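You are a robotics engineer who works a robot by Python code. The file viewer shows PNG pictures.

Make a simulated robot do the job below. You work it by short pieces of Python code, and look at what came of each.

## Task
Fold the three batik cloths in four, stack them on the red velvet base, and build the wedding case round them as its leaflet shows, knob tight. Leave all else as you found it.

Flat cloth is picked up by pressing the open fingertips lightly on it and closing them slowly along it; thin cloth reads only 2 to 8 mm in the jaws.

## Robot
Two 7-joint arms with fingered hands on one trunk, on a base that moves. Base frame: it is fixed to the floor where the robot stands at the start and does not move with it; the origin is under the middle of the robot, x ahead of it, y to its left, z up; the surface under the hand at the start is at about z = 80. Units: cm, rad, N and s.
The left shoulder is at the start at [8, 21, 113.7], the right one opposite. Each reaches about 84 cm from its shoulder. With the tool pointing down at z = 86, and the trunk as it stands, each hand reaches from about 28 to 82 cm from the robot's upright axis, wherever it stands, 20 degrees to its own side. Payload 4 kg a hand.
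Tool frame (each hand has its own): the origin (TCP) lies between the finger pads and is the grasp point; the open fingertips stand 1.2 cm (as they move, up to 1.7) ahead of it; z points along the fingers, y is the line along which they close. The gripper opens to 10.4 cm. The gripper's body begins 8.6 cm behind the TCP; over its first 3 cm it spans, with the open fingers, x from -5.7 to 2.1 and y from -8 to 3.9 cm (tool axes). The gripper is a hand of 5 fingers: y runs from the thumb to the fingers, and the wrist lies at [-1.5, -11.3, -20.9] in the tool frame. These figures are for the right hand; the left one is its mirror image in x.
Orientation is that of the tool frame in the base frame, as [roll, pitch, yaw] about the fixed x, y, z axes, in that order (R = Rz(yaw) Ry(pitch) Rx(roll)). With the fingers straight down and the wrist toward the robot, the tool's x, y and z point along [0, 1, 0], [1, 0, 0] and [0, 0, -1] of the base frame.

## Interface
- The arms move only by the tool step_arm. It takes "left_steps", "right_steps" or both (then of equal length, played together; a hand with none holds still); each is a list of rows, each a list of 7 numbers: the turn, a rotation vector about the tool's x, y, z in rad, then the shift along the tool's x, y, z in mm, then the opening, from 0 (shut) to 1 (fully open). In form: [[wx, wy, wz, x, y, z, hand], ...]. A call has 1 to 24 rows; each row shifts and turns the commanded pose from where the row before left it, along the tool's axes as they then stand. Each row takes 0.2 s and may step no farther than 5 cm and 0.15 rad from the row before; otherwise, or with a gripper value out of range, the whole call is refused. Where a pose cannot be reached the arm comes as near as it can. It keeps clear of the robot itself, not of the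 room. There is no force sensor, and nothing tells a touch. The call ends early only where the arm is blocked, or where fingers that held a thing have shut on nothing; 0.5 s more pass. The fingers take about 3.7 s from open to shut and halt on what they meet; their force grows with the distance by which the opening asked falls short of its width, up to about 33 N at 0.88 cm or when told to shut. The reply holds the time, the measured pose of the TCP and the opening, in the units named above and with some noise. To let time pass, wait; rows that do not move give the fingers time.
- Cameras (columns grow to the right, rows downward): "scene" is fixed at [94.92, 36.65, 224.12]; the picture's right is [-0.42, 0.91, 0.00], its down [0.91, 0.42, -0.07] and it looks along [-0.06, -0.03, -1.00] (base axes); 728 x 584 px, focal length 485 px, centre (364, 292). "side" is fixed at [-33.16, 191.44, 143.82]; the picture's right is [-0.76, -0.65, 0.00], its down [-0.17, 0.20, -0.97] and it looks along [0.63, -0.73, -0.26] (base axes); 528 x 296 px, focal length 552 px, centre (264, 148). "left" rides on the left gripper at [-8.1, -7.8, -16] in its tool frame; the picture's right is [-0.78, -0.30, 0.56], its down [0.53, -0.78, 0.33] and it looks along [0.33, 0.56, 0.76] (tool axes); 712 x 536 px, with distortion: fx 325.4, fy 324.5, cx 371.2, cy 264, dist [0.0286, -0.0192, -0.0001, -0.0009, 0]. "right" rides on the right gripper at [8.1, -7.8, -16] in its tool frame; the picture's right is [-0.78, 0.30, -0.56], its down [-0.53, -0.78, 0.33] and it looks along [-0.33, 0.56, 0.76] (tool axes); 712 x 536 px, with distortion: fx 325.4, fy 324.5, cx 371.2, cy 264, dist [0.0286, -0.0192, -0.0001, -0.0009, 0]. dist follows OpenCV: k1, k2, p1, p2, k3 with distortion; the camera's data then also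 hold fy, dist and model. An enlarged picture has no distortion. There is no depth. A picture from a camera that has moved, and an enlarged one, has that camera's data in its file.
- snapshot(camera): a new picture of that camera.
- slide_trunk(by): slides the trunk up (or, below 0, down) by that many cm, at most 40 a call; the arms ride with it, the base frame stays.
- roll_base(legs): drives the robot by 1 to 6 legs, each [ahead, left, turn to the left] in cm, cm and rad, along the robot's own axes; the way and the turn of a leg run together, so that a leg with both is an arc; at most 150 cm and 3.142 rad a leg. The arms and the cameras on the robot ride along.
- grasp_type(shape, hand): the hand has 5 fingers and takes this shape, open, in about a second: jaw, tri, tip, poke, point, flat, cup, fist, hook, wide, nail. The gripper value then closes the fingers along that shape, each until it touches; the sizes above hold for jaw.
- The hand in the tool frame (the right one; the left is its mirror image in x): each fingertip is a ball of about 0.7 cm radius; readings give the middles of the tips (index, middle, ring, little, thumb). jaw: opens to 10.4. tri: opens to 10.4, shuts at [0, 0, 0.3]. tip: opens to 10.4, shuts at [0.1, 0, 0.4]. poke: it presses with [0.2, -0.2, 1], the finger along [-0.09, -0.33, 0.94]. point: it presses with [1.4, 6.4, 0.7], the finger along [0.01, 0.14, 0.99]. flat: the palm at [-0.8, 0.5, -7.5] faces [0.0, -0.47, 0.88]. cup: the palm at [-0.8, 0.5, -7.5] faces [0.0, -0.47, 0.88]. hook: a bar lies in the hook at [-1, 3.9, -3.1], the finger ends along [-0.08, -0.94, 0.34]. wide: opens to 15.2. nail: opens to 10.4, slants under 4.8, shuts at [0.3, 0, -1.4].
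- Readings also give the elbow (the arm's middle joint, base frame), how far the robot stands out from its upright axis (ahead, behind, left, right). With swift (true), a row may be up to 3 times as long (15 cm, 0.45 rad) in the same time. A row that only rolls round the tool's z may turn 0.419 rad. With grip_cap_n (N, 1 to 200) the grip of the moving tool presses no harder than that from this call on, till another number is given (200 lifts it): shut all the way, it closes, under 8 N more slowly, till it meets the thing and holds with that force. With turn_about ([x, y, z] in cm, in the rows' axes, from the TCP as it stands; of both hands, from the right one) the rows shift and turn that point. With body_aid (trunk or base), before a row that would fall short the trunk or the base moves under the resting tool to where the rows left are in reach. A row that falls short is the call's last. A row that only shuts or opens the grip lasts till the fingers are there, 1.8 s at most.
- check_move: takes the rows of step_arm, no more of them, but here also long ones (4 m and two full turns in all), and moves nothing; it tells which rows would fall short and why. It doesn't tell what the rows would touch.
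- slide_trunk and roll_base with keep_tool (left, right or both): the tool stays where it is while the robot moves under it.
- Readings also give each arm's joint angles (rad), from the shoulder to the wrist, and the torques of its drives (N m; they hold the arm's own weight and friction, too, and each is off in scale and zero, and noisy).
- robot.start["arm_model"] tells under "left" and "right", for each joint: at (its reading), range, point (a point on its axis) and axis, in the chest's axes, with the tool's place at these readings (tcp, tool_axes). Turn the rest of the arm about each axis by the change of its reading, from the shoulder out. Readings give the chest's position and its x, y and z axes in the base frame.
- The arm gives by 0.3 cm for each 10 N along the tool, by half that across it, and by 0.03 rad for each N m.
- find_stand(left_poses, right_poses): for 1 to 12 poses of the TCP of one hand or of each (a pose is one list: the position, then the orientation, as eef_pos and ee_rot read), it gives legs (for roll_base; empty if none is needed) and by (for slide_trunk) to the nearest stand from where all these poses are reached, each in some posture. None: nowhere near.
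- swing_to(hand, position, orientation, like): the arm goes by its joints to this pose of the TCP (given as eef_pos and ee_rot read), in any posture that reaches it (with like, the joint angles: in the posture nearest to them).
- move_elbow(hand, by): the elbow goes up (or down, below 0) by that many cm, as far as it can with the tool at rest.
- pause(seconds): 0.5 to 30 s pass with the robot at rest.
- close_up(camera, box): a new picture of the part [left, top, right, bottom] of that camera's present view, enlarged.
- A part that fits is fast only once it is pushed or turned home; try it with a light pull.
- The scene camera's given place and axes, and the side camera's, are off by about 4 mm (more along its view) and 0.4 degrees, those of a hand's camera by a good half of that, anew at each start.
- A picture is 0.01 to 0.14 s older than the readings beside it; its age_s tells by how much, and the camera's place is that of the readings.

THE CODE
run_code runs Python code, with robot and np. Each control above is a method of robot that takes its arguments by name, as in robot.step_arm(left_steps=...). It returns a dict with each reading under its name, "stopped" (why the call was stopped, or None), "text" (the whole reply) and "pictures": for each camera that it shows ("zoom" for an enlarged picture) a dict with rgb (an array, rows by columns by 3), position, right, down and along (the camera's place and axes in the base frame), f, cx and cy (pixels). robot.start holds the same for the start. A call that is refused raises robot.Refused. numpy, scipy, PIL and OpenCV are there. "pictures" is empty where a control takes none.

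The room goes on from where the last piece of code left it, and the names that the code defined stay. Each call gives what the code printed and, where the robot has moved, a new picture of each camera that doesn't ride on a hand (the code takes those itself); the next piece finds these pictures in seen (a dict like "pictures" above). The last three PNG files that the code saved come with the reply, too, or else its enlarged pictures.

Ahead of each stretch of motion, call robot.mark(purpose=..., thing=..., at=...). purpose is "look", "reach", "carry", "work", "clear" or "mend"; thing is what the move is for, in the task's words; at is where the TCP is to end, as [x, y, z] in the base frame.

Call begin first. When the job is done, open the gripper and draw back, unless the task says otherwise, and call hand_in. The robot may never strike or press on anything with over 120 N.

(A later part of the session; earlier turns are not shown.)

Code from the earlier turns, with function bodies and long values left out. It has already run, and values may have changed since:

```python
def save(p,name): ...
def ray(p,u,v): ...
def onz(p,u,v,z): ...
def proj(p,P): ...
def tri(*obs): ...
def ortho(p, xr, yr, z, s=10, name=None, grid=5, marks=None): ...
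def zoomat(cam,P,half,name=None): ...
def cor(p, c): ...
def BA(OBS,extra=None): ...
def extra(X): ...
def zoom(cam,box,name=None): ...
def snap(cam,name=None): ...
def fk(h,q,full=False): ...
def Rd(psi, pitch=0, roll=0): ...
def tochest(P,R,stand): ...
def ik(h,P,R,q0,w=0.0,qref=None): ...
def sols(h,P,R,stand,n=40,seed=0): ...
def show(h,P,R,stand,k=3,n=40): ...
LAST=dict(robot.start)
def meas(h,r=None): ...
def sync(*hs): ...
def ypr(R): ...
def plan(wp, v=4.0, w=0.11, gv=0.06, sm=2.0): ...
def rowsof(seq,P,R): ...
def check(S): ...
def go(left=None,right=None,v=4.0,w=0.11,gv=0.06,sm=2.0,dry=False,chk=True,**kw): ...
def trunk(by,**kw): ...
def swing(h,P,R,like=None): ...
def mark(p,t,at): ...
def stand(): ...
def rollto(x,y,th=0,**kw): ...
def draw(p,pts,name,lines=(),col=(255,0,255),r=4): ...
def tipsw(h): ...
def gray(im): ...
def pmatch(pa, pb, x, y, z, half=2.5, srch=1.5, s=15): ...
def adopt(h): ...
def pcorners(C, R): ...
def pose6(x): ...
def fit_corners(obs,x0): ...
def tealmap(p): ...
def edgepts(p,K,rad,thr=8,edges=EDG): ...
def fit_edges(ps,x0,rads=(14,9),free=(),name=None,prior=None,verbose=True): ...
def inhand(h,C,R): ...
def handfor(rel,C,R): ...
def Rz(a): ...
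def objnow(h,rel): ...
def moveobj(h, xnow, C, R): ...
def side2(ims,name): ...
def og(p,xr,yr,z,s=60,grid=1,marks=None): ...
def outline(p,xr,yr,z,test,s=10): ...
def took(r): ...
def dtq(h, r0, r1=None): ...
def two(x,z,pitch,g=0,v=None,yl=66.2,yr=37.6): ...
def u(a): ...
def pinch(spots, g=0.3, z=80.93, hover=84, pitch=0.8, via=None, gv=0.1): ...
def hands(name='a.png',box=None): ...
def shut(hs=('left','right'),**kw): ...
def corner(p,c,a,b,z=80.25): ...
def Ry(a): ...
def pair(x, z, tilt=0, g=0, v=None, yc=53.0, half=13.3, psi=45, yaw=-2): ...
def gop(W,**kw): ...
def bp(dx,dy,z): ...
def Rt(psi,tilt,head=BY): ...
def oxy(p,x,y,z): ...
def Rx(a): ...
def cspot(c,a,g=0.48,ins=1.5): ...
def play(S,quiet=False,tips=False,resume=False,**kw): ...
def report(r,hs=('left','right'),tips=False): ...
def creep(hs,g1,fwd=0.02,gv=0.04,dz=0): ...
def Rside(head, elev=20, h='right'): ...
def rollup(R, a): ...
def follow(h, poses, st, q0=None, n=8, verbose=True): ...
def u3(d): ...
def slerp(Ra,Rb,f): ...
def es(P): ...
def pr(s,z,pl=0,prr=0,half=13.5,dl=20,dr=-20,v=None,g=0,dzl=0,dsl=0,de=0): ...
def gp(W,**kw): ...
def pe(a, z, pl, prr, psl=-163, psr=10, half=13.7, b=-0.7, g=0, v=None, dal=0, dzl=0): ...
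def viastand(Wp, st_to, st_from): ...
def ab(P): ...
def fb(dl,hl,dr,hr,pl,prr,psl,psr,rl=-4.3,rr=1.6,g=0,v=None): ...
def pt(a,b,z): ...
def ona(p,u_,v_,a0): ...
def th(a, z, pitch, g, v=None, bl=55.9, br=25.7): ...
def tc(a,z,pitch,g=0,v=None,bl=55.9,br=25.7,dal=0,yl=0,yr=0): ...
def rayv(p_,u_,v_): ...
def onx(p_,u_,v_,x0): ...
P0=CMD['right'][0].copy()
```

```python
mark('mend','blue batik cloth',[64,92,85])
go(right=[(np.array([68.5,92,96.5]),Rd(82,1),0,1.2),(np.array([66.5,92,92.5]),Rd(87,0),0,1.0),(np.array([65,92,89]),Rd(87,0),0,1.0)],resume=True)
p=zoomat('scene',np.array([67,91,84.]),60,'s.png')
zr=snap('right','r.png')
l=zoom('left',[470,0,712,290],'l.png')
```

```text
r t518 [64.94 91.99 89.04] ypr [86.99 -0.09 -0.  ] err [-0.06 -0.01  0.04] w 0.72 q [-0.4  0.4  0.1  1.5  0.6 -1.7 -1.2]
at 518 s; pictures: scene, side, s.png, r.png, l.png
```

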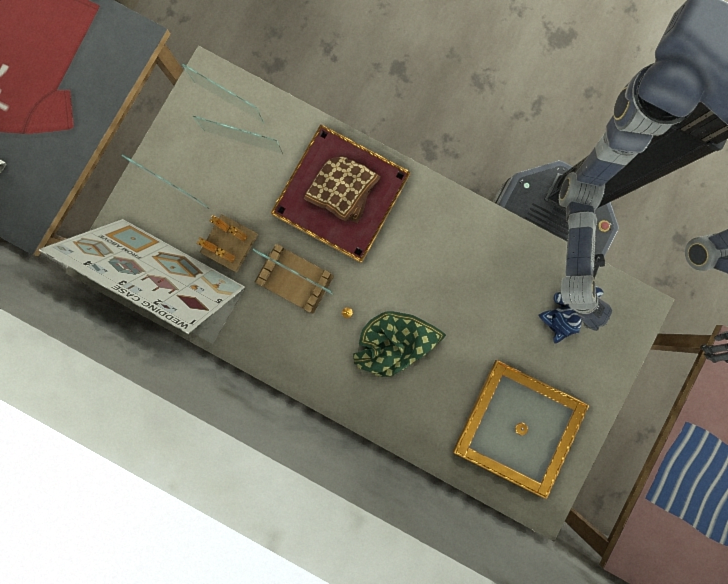

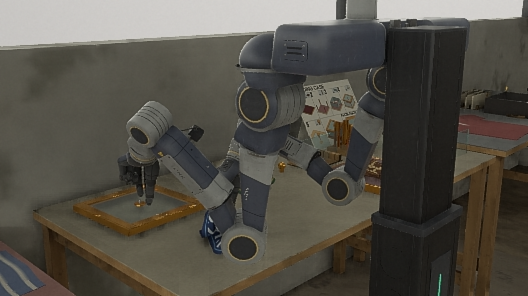

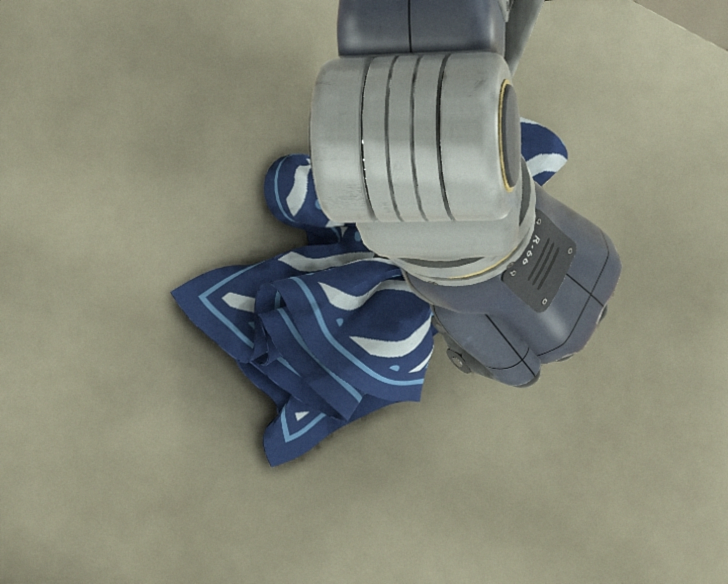

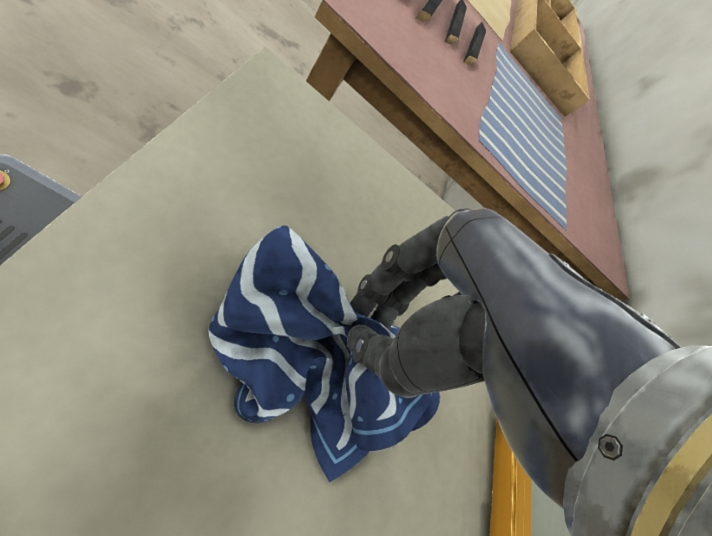

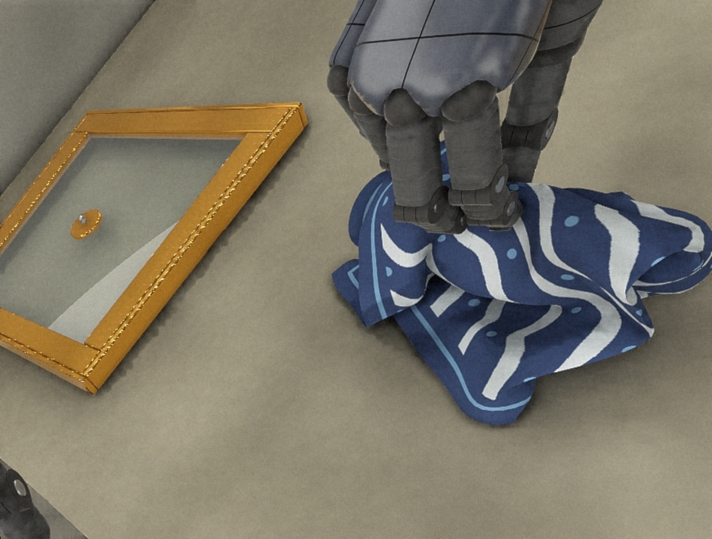

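```python
trunk(12)
st=stand(); rollto(st[0]-10,st[1]+0.5,st[2])
P1=meas('right')[0]; print(P1)
W=[(np.array([55,82,101.]),Rd(10,0),0),(np.array([58,74,101.]),Rd(-62,0),0)]
follow('right',[w_[:2] for w_ in W]+[(np.array([70,74,85.]),Rd(-62,0))],stand())
go(right=W,v=2,w=0.12,dry=True)
go(right=W,v=2,w=0.12,resume=True,tips=True)
p=zoomat('scene',np.array([57,74,92.]),50,'s.png')
zr=snap('right','r.png')
z3=zoomat('side',np.array([57,74,92.]),60,'d.png')
```

```text
chest [21.87, 93.63, 138.12] None
base [ 11.23  94.19  -3.23 138.12] None
[ 54.73  92.48 101.1 ]
r [ 55.  82. 101.] err 0.00 margin 0.65 (j4) [-0.5  0.1  0.2  1.9 -0.  -1.3  0. ]
r [ 58.  74. 101.] err 0.00 margin 0.28 (j6) [-0.5  0.3  0.2  1.6 -0.7 -1.7  1.2]
r [70. 74. 85.] err 0.00 margin 0.52 (j4) [-0.4  0.7  0.2  0.6 -0.8 -1.1  1.5]
24 rows every row is in reach
right fingertips at the last pose, as now bent (base frame): [[59.2, 73.6, 100.6], [57.6, 72.9, 100.6], [55.7, 73.1, 107.5], [54.6, 72.7, 107.9], [57.9, 74.6, 100.8]]
r t528 [ 58.2   73.95 100.96] ypr [-61.98   0.02  -0.11] err [ 0.2  -0.05 -0.04] w 0.6 q [-0.5  0.3  0.2  1.6 -0.7 -1.7  1.2]
   tips [0.92, 0.82, 0.29] [-0.96, 0.81, 0.25] [0.04, -0.74, 0.14]
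at 529 s; pictures: scene, side, s.png, r.png, d.png
```

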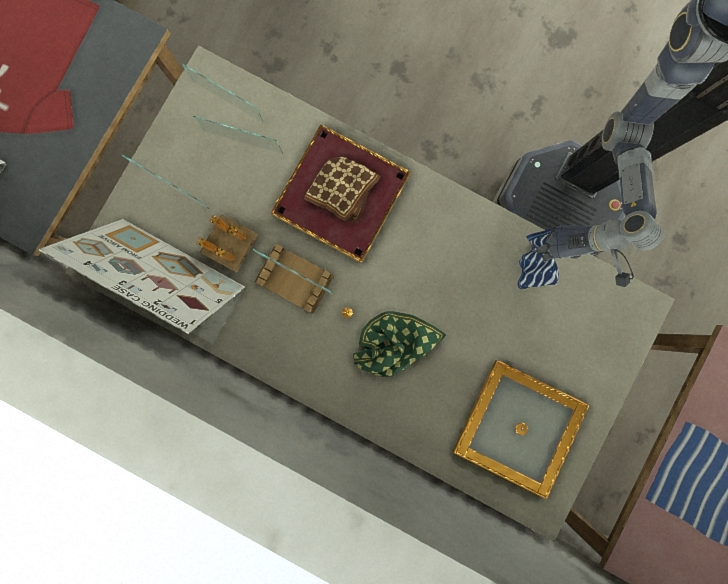

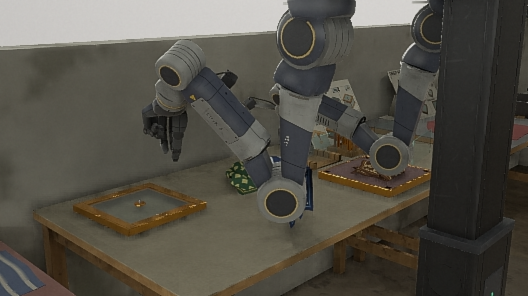

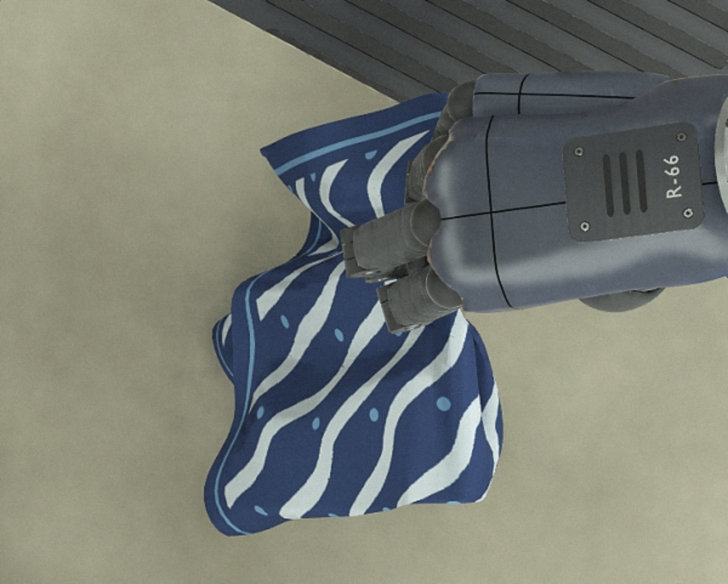

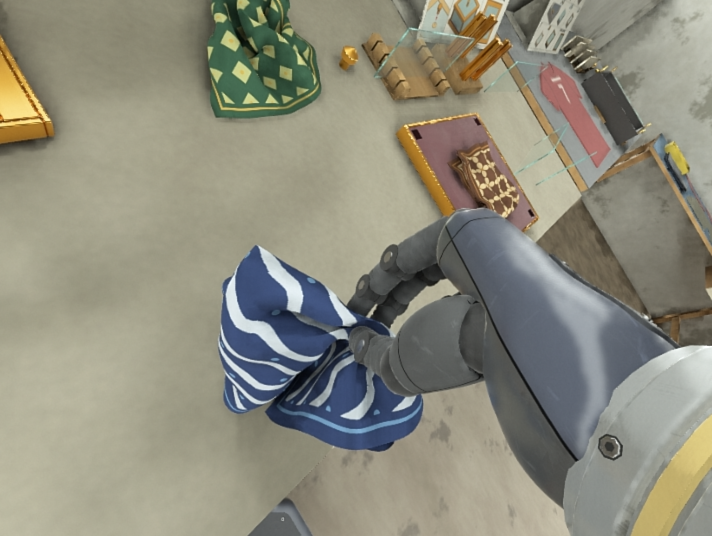

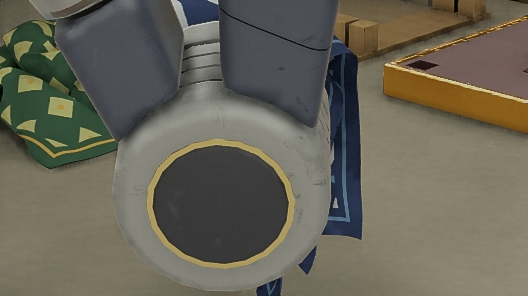

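```python
go(right=[(np.array([59.5,74,99.5]),Rd(-70,0),0),(np.array([70,74,90.5]),Rd(-80,0),0)],v=1.5,resume=True,tips=True)
p=zoomat('scene',np.array([62,74,84.]),55,'s.png')
zr=snap('right','r.png')
z3=zoomat('side',np.array([62,74,84.]),70,'d.png')
```

```text
r t532 [70.16 74.   90.43] ypr [-79.97  -0.09  -0.  ] err [ 0.16  0.   -0.07] w 0.6 q [-0.4  0.8  0.3  0.6 -0.8 -1.4  1.7]
   tips [0.92, 0.82, 0.29] [-0.96, 0.81, 0.25] [0.04, -0.74, 0.14]
at 533 s; pictures: scene, side, s.png, r.png, d.png
```

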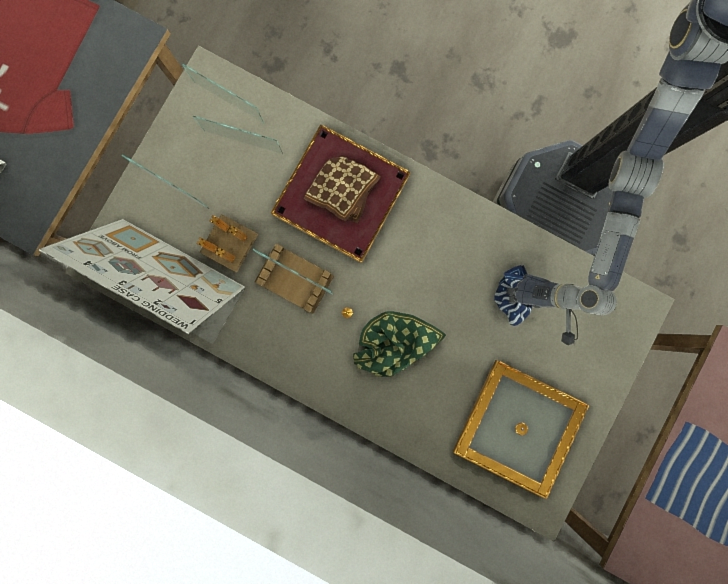

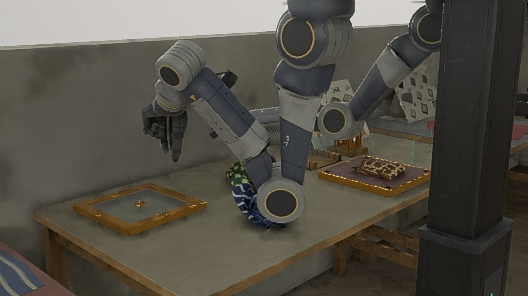

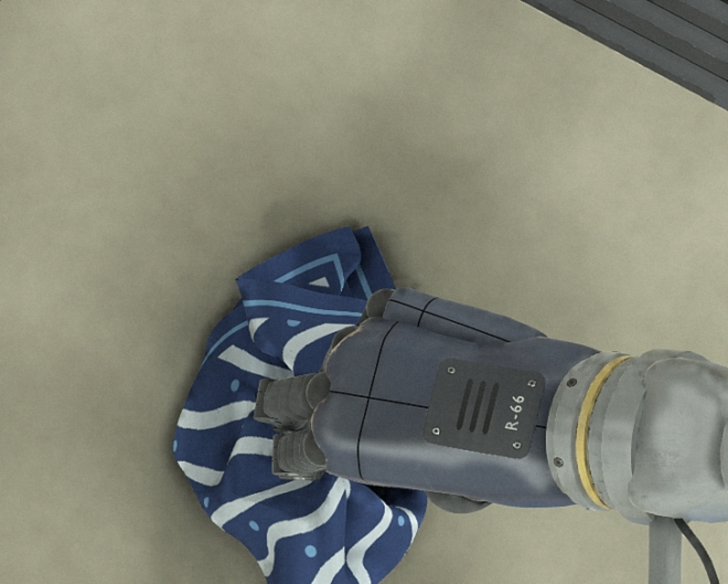

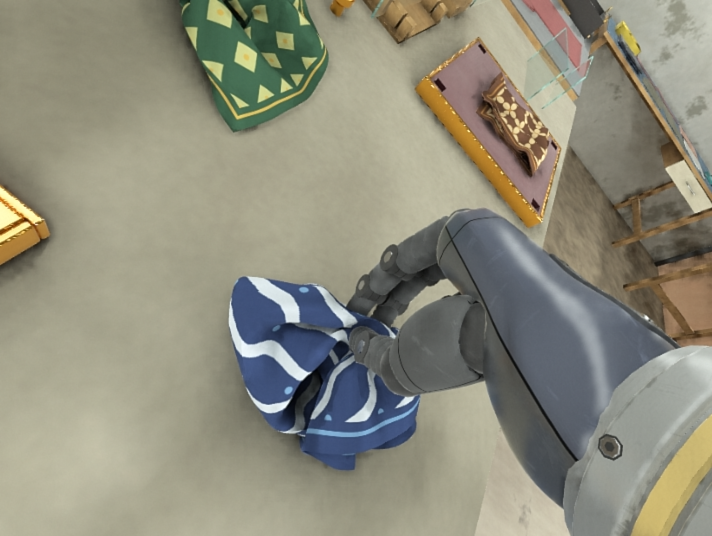

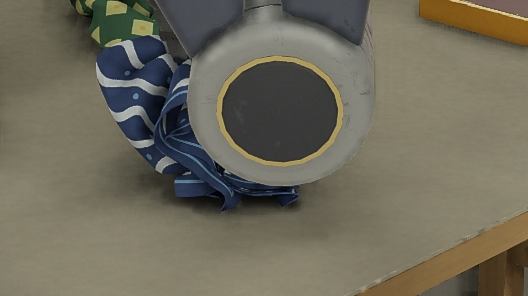

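```python
W=[(np.array([64,73,101.]),Rd(-65,5),0),(np.array([64,68,114.]),Rd(-40,18),0)]
follow('right',[w_[:2] for w_ in W],stand())
go(right=W,v=3.5,resume=True,tips=True)
p=zoomat('scene',np.array([64,68,100.]),55,'s.png')
zr=snap('right','r.png')
z3=zoomat('side',np.array([64,68,98.]),75,'d.png')
```

```text
r [ 64.  73. 101.] err 0.00 margin 0.37 (j6) [-0.5  0.5  0.2  1.4 -0.8 -1.6  1.2]
r [ 64.  68. 114.] err 0.00 margin 0.52 (j6) [-0.3  0.4  0.2  1.9 -0.7 -1.5  0.6]
r t535 [ 64.13  67.96 113.94] ypr [-39.92 -18.08  -0.18] err [ 0.13 -0.04 -0.06] w 0.6 q [-0.3  0.4  0.1  1.9 -0.7 -1.5  0.6]
   tips [0.92, 0.82, 0.29] [-0.96, 0.81, 0.25] [0.04, -0.74, 0.14]
at 537 s; pictures: scene, side, s.png, r.png, d.png
```

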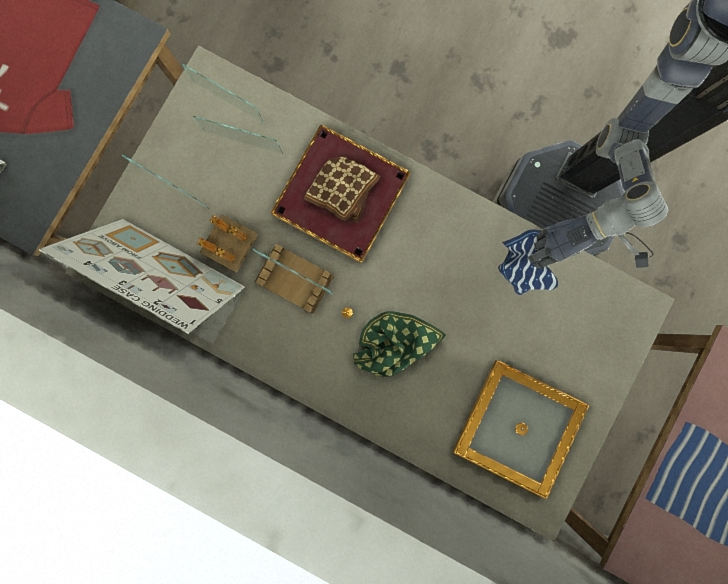

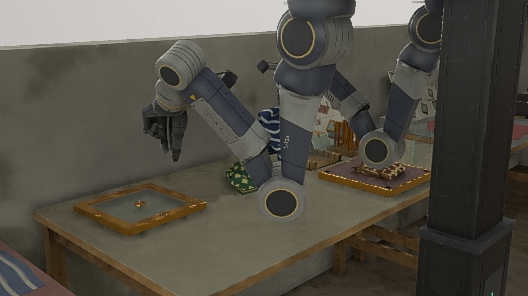

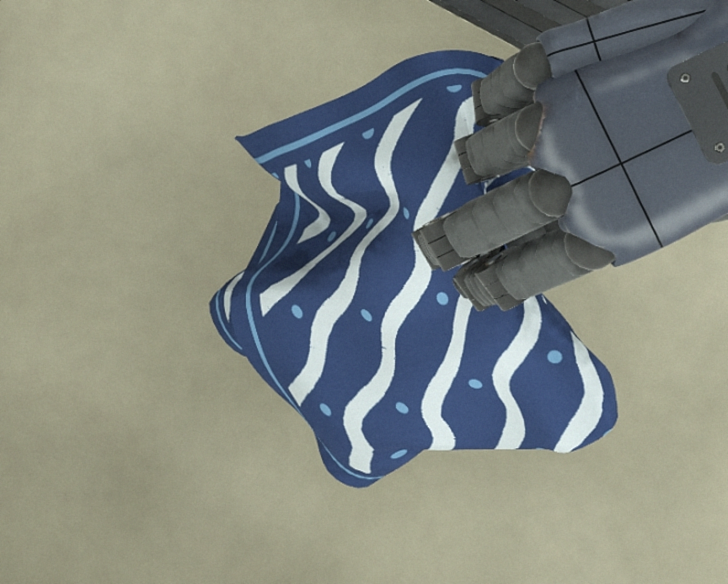

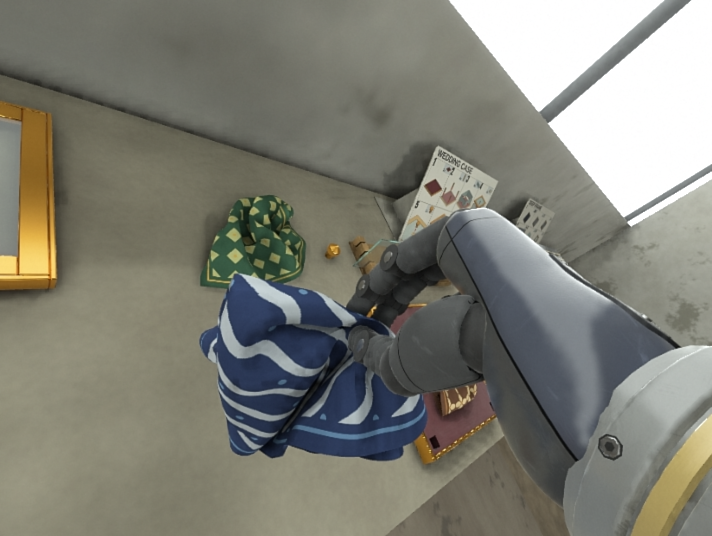

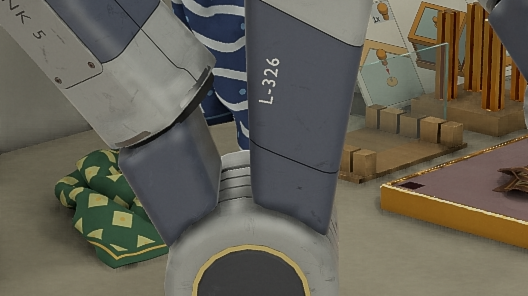

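```python
print(np.round(Rside(-45,0,'left'),2))
Lp=(np.array([55,106,101.]),Rside(-45,5,'left'),0.4)
Rp=(np.array([65,88,114.]),Rd(58,8),0)
follow('right',[Rp[:2]],stand()); follow('left',[Lp[:2]],stand())
go(left=[Lp],right=[Rp],v=2.5,w=0.12,dry=True)
```

```text
[[-0.    0.71  0.71]
 [ 0.    0.71 -0.71]
 [-1.    0.   -0.  ]]
r [ 65.  88. 114.] err 0.00 margin 0.33 (j6) [-0.2  0.7  0.1  1.5  0.6 -1.7 -0.8]
l [ 55. 106. 101.] err 0.00 margin 0.53 (j5) [ 0.5 -0.5 -0.2  1.6  2.3 -0.5 -1. ]
17 rows every row is in reach
left fingertips at the last pose, as now bent (base frame): [[57.0, 107.2, 101.8], [56.9, 107.3, 100.1], [50.5, 109.6, 99.0], [49.9, 110.0, 97.8], [53.7, 104.2, 100.9]]
right fingertips at the last pose, as now bent (base frame): [[64.8, 89.2, 113.8], [66.3, 88.2, 113.7], [66.5, 85.5, 120.4], [67.4, 84.8, 120.8], [64.7, 87.4, 113.6]]
at 537 s; pictures: scene, side
```

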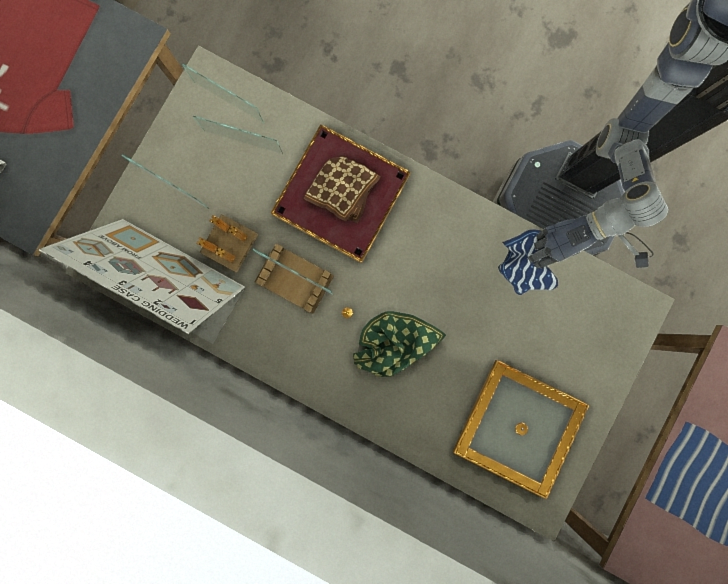

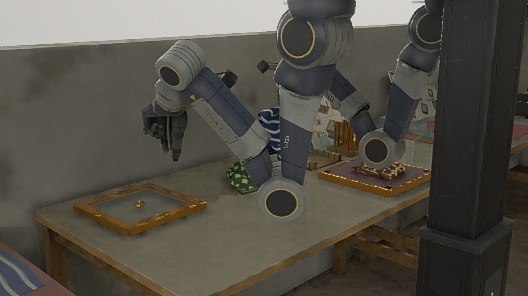

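```python
mark('mend','blue batik cloth',[62,96,100])
go(left=[Lp],right=[Rp],v=2.5,w=0.12,resume=True,grip_cap_n=10)
print(LAST['left_elbow'],LAST['right_elbow'])
p=zoomat('scene',np.array([64,92,104.]),60,'s.png')
hands('a.png')
z3=zoomat('side',np.array([64,90,102.]),85,'d.png')
```

```text
l t541 [ 55.09 105.92 100.94] ypr [ 45.25   0.09 -84.91] err [ 0.09 -0.08 -0.06] w 4.0 q [ 0.5 -0.6 -0.3  1.6  2.3 -0.5 -1. ]
r t541 [ 65.03  87.96 113.92] ypr [57.9  -7.88  0.29] err [ 0.03 -0.04 -0.08] w 0.64 q [-0.2  0.7  0.1  1.5  0.6 -1.7 -0.8]
[5.1, 106.9, 113.5] [35.7, 75.3, 113.7]
at 541 s; pictures: scene, side, s.png, a.png, d.png
```

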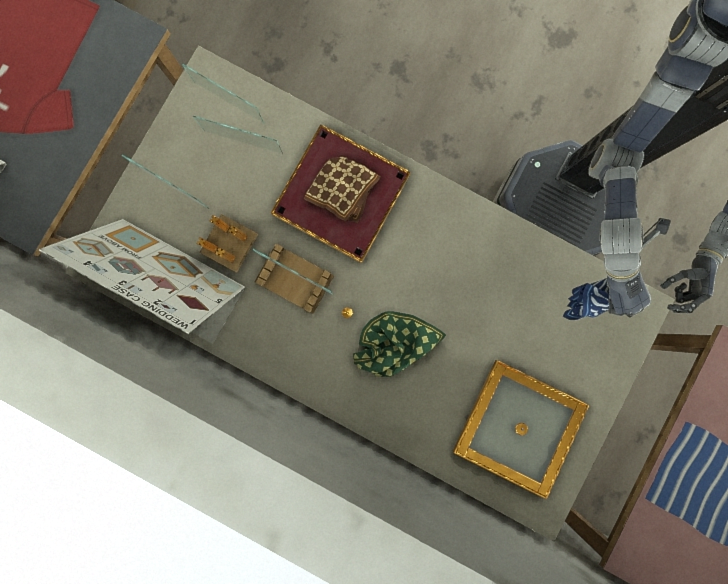

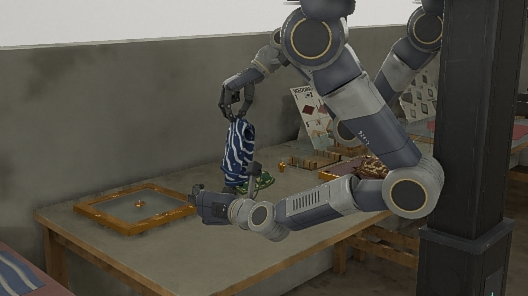

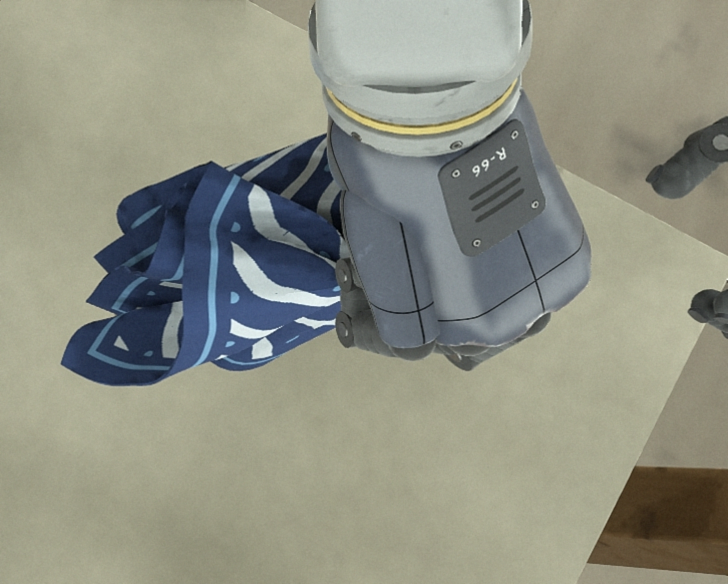

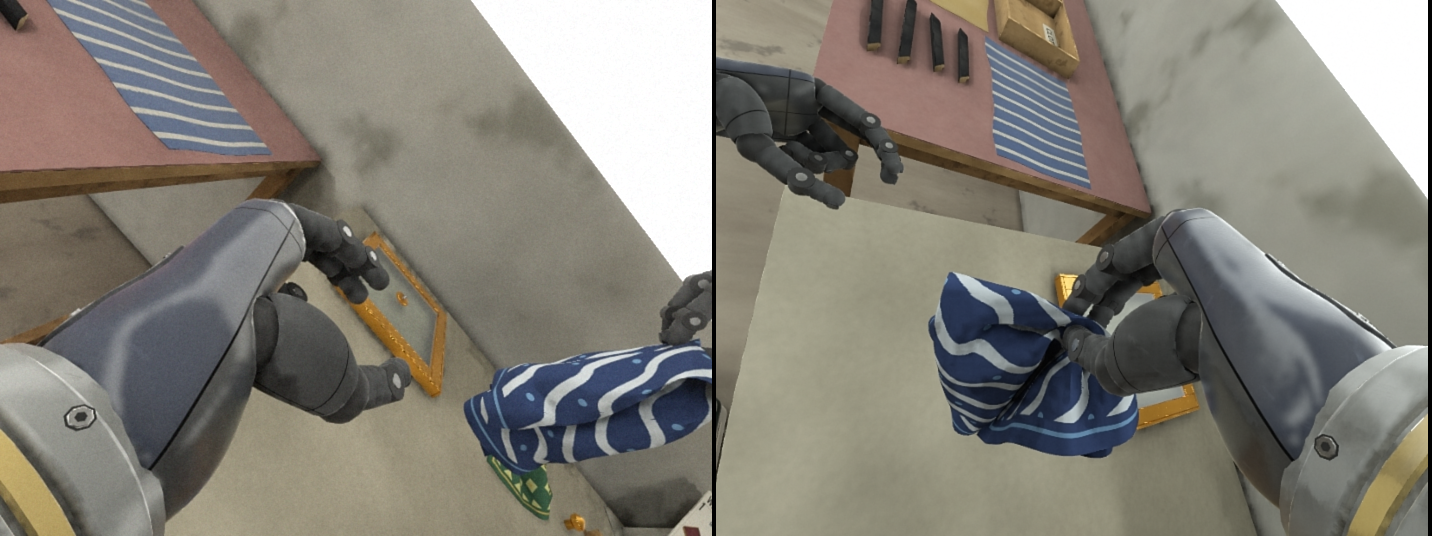

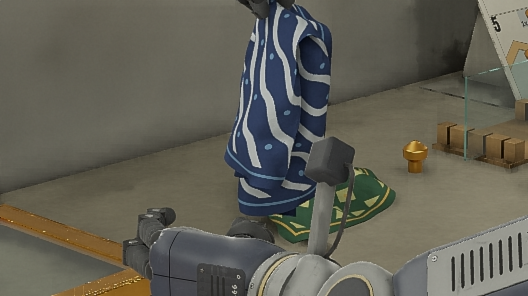

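```python
zl=zoom('left',[450,320,712,500],'l.png')
z3=zoomat('side',np.array([64,90,101.]),42,'d.png')
p=zoomat('scene',np.array([69,84,100.]),32,'s.png')
```

```text
at 541 s; pictures: l.png, d.png, s.png
```

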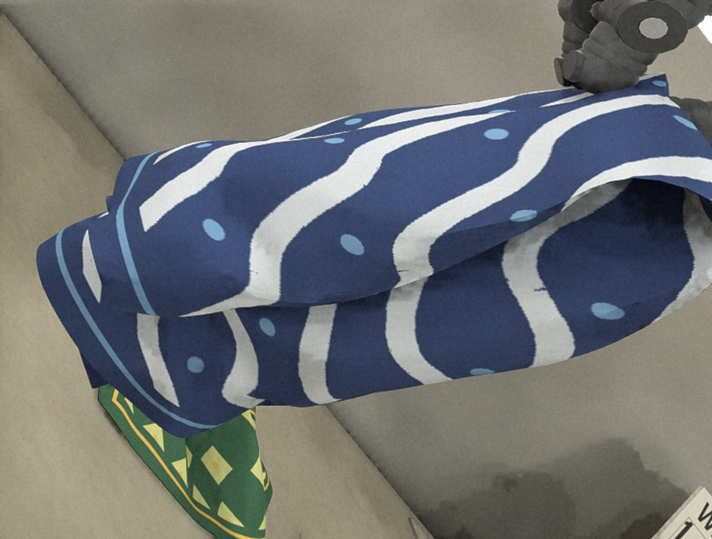

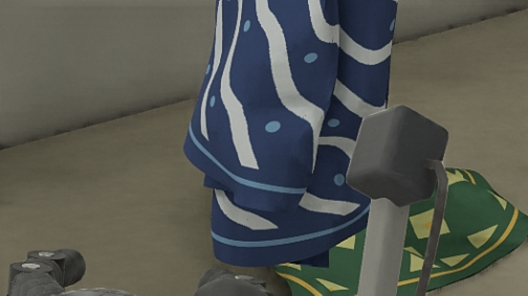

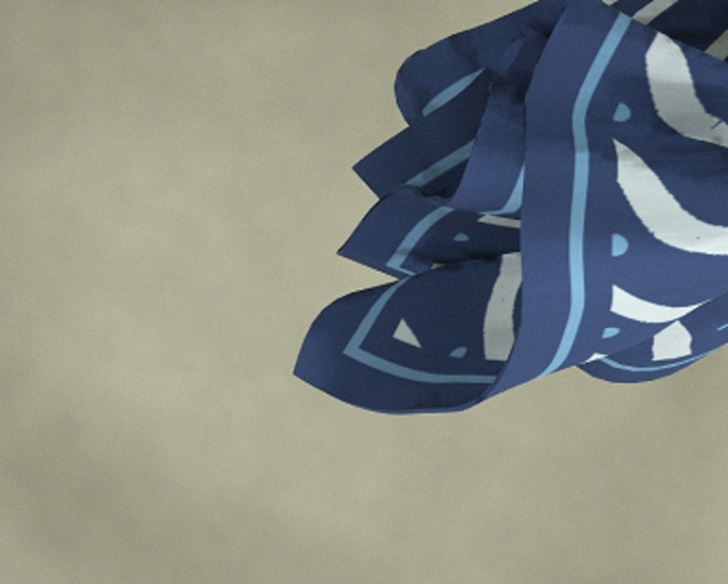

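```python
Lp=(np.array([53,98,98.]),Rside(-35,0,'left'),0.6)
Rp=(np.array([67,88,114.]),Rd(5,8),0)
follow('right',[Rp[:2]],stand()); follow('left',[Lp[:2]],stand())
go(left=[Lp],right=[Rp],v=2,w=0.1,resume=True,grip_cap_n=10)
print(LAST['left_elbow'],LAST['right_elbow'])
robot.pause(seconds=1.0)
p=zoomat('scene',np.array([67,88,102.]),45,'s.png')
l=snap('left','l.png')
z3=zoomat('side',np.array([66,89,103.]),60,'d.png')
```

```text
r [ 67.  88. 114.] err 0.00 margin 0.51 (j6) [-0.4  0.6  0.   1.7 -0.2 -1.5  0.2]
l [53. 98. 98.] err 0.00 margin 0.37 (j5) [ 1.  -0.7 -0.6  1.3  2.5 -0.8 -1.5]
left hand would fall short: row 7, 8, 9, 10, 11 (row 7: the arm would meet the robot's body; short by 0.7 cm and 0.017 rad; another posture of the arm reaches the last pose; with body_aid the robot looks for a place from which the rows are in reach)
left fingertips at the last pose, as now bent (base frame): [[55.0, 100.1, 98.8], [55.0, 100.1, 97.1], [48.1, 100.6, 95.4], [47.5, 100.9, 94.3], [51.7, 95.5, 97.8]]
right fingertips at the last pose, as now bent (base frame): [[67.8, 89.0, 113.8], [68.0, 87.2, 113.8], [66.0, 85.4, 120.4], [65.9, 84.2, 120.8], [66.4, 88.0, 113.6]]
Traceback (most recent call last):
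  File "code194", line 4, in <module>
    go(left=[Lp],right=[Rp],v=2,w=0.1,resume=True,grip_cap_n=10)
    ~~^^^^^^^^^^^^^^^^^^^^^^^^^^^^^^^^^^^^^^^^^^^^^^^^^^^^^^^^^^
  File "code14", line 70, in go
    if not ok: print(t); raise RuntimeError('would fall short')
                         ^^^^^^^^^^^^^^^^^^^^^^^^^^^^^^^^^^^^^^
RuntimeError: would fall short
at 541 s; pictures: scene, side
```

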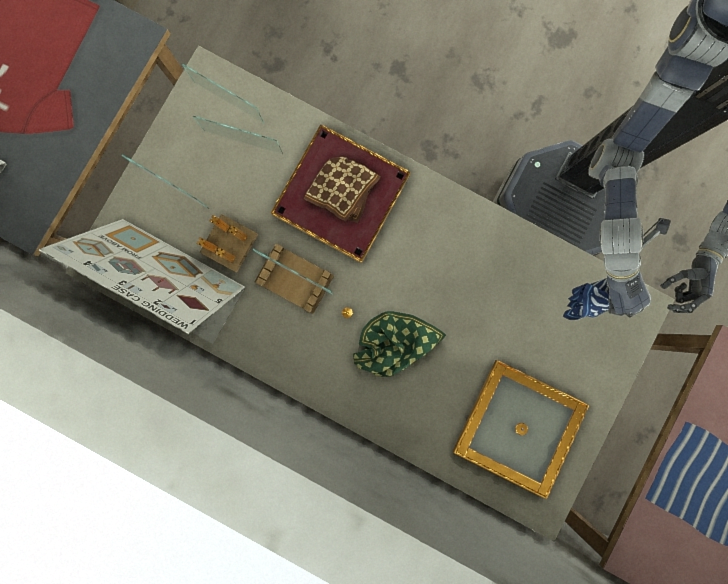

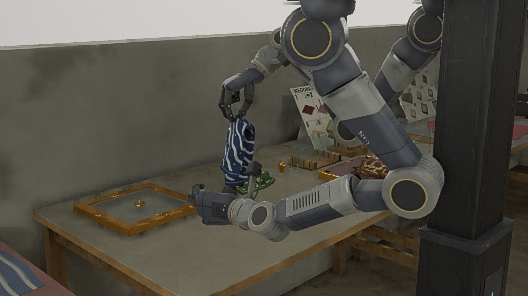

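```python
Lp=(np.array([59,103,98.]),Rside(-60,0,'left'),0.6)
Rp=(np.array([67,88,114.]),Rd(-18,10),0)
follow('right',[Rp[:2]],stand()); follow('left',[Lp[:2]],stand())
go(left=[Lp],right=[Rp],v=2,w=0.1,resume=True,grip_cap_n=10)
print(LAST['left_elbow'],LAST['right_elbow'])
took(robot.pause(seconds=1.0))
p=zoomat('scene',np.array([67,90,102.]),45,'s.png')
l=snap('left','l.png')
z3=zoomat('side',np.array([66,89,103.]),60,'d.png')
```

```text
r [ 67.  88. 114.] err 0.00 margin 0.43 (j6) [-0.6  0.6  0.   1.6 -0.6 -1.6  0.6]
l [ 59. 103.  98.] err 0.00 margin 0.65 (j5) [ 0.4 -0.2 -0.2  1.3  2.2 -0.7 -0.8]
l t545 [ 59.17 103.01  97.94] ypr [ 30.24   0.11 -90.11] err [ 0.17  0.01 -0.06] w 6.16 q [ 0.4 -0.3 -0.2  1.3  2.2 -0.7 -0.8]
r t545 [ 67.09  88.05 113.96] ypr [-17.79  -9.77  -0.12] err [ 0.09  0.05 -0.04] w 0.6 q [-0.6  0.6  0.   1.6 -0.6 -1.6  0.6]
[11.8, 111.6, 109.5] [32.59, 80.4, 112.8]
at 546 s; pictures: scene, side, s.png, l.png, d.png
```

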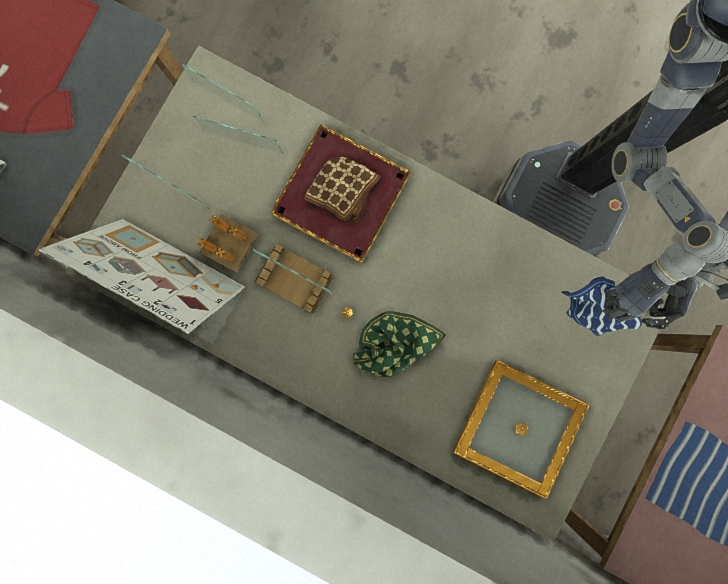

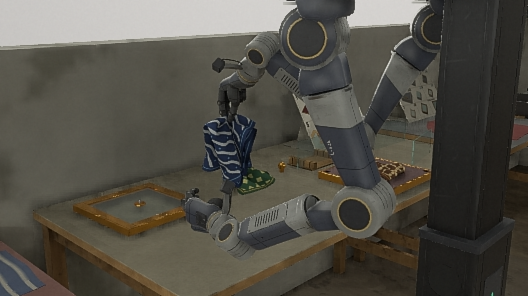

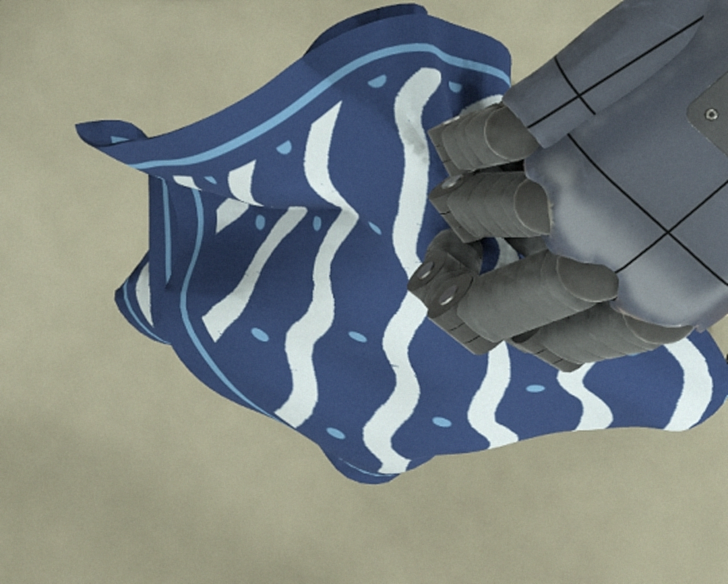

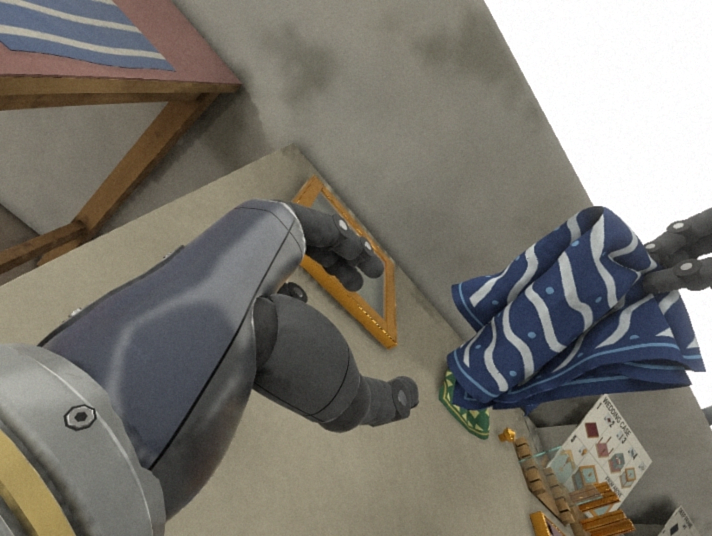

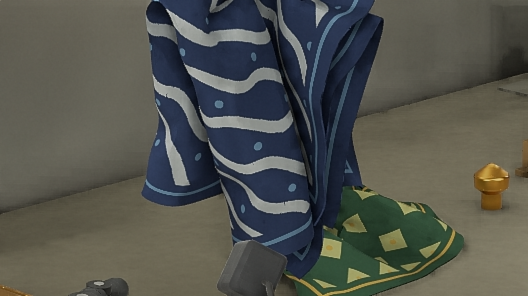

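```python
go(left=[(np.array([59,104,101.5]),Rside(-60,0,'left'),0.6)],right=[(np.array([67,88,114.]),Rd(48,10),0)],v=1,w=0.07,resume=True,grip_cap_n=10)
took(robot.pause(seconds=1.0))
p=zoomat('scene',np.array([64,95,102.]),45,'s.png')
zl=zoom('left',[350,200,650,430],'l.png')
z3=zoomat('side',np.array([65,92,103.]),50,'d.png')
```

```text
l t550 [ 59.13 103.92 101.56] ypr [ 30.3    0.1  -90.01] err [ 0.13 -0.08  0.06] w 6.16 q [ 0.4 -0.3 -0.1  1.5  2.1 -0.7 -0.7]
r t550 [ 67.07  88.03 113.94] ypr [ 48.08 -10.12   0.  ] err [ 0.07  0.03 -0.06] w 0.64 q [-0.2  0.7  0.1  1.5  0.5 -1.6 -0.6]
at 552 s; pictures: scene, side, s.png, l.png, d.png
```

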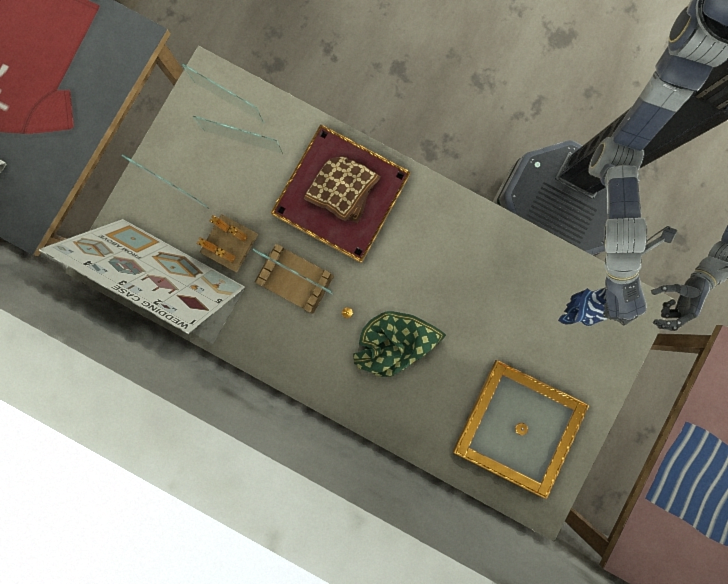

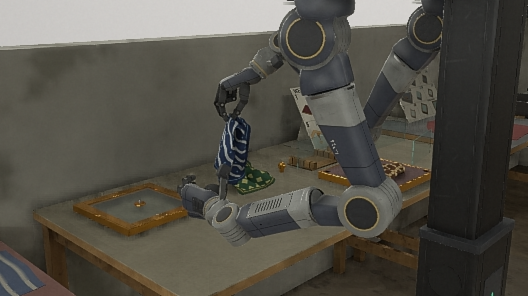

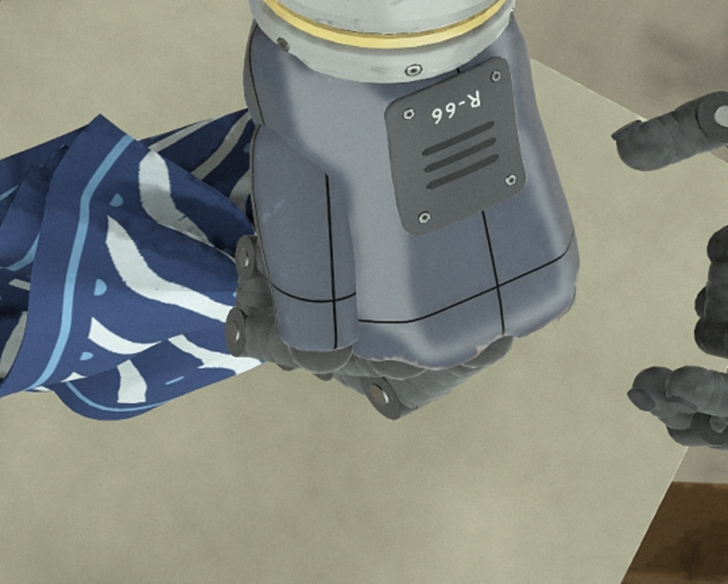

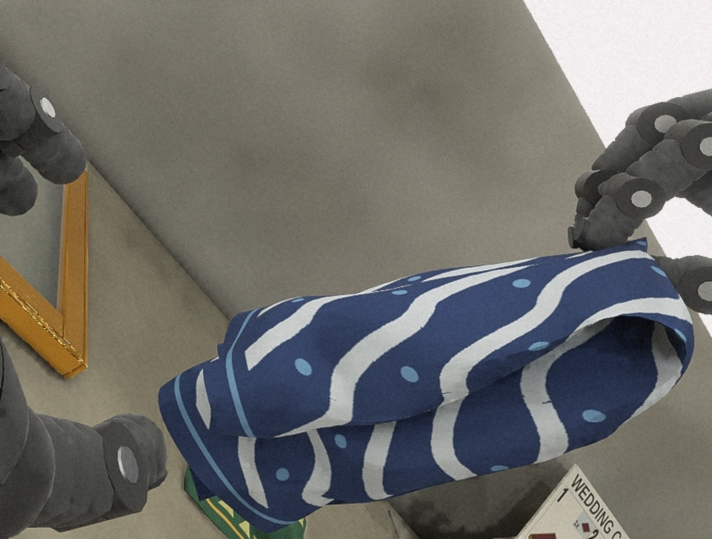

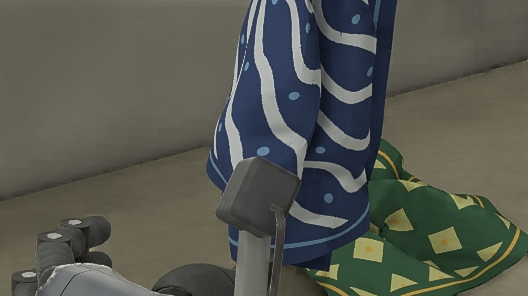

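```python
D1=tri((zl,303,367),(z3,263,151)); D2=tri((zl,409,374),(z3,294,96)); D3=tri((zl,282,474),(z3,329,198)); D4=tri((zl,341,441),(z3,320,150))
print(D1,D2,D3,D4,np.linalg.norm(D1[0]-D2[0]))
for z_ in (99,100,101): print(z_,[np.round(onz(p,*uv,z_),1) for uv in [(55,392),(85,415),(125,418),(160,405)]])
print([np.round(onz(zl,*uv,z_),1) for uv,z_ in [((228,325),100),((205,395),99.5),((228,436),99.5)]])
print(np.round(tipsw('left'),1))
```

```text
(array([ 62.66,  94.38, 103.73]), [0.01, 0.01]) (array([ 61.55,  93.32, 106.47]), [0.02, 0.02]) (array([64.32, 88.01, 99.55]), [0.06, 0.06]) (array([ 62.71,  90.36, 102.91]), [0.05, 0.05]) 3.1446471049810643
99 [array([70.4, 88.8, 99. ]), array([70.6, 89.9, 99. ]), array([70.2, 91.2, 99. ]), array([69.3, 92. , 99. ])]
100 [array([ 70.6,  88.4, 100. ]), array([ 70.8,  89.5, 100. ]), array([ 70.4,  90.7, 100. ]), array([ 69.5,  91.6, 100. ])]
101 [array([ 70.8,  88. , 101. ]), array([ 71. ,  89.1, 101. ]), array([ 70.6,  90.3, 101. ]), array([ 69.7,  91.1, 101. ])]
[array([ 70.2,  90.7, 100. ]), array([64.7, 93.2, 99.5]), array([63.6, 92. , 99.5])]
[[ 62.6 105.5 102.4]
 [ 62.6 105.5 100.7]
 [ 55.7 108.4  99. ]
 [ 55.3 108.9  97.8]
 [ 55.9 101.7 101.5]]
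at 552 s; pictures: none, as the robot has not moved
```

```python
RL=Rside(-58,0,'left'); T=np.array([64.0,93.0,102.6])
mark('reach','blue batik cloth',list(T))
go(left=[(T-5.5*RL[:,2],RL,0.72,1.5),(T,RL,0.72,1.0)],gv=0.05,grip_cap_n=10)
p=zoomat('scene',np.array([64,93,102.]),45,'s.png')
zl=zoom('left',[300,190,600,450],'l.png')
z3=zoomat('side',np.array([65,92,103.]),45,'d.png')
```

```text
l t555 [ 64.12  93.04 102.62] ypr [ 31.9    0.22 -90.  ] err [0.12 0.04 0.02] w 7.52 q [ 0.8 -0.2 -0.9  1.3  2.6 -0.3 -1.2]
at 555 s; pictures: scene, side, s.png, l.png, d.png
```

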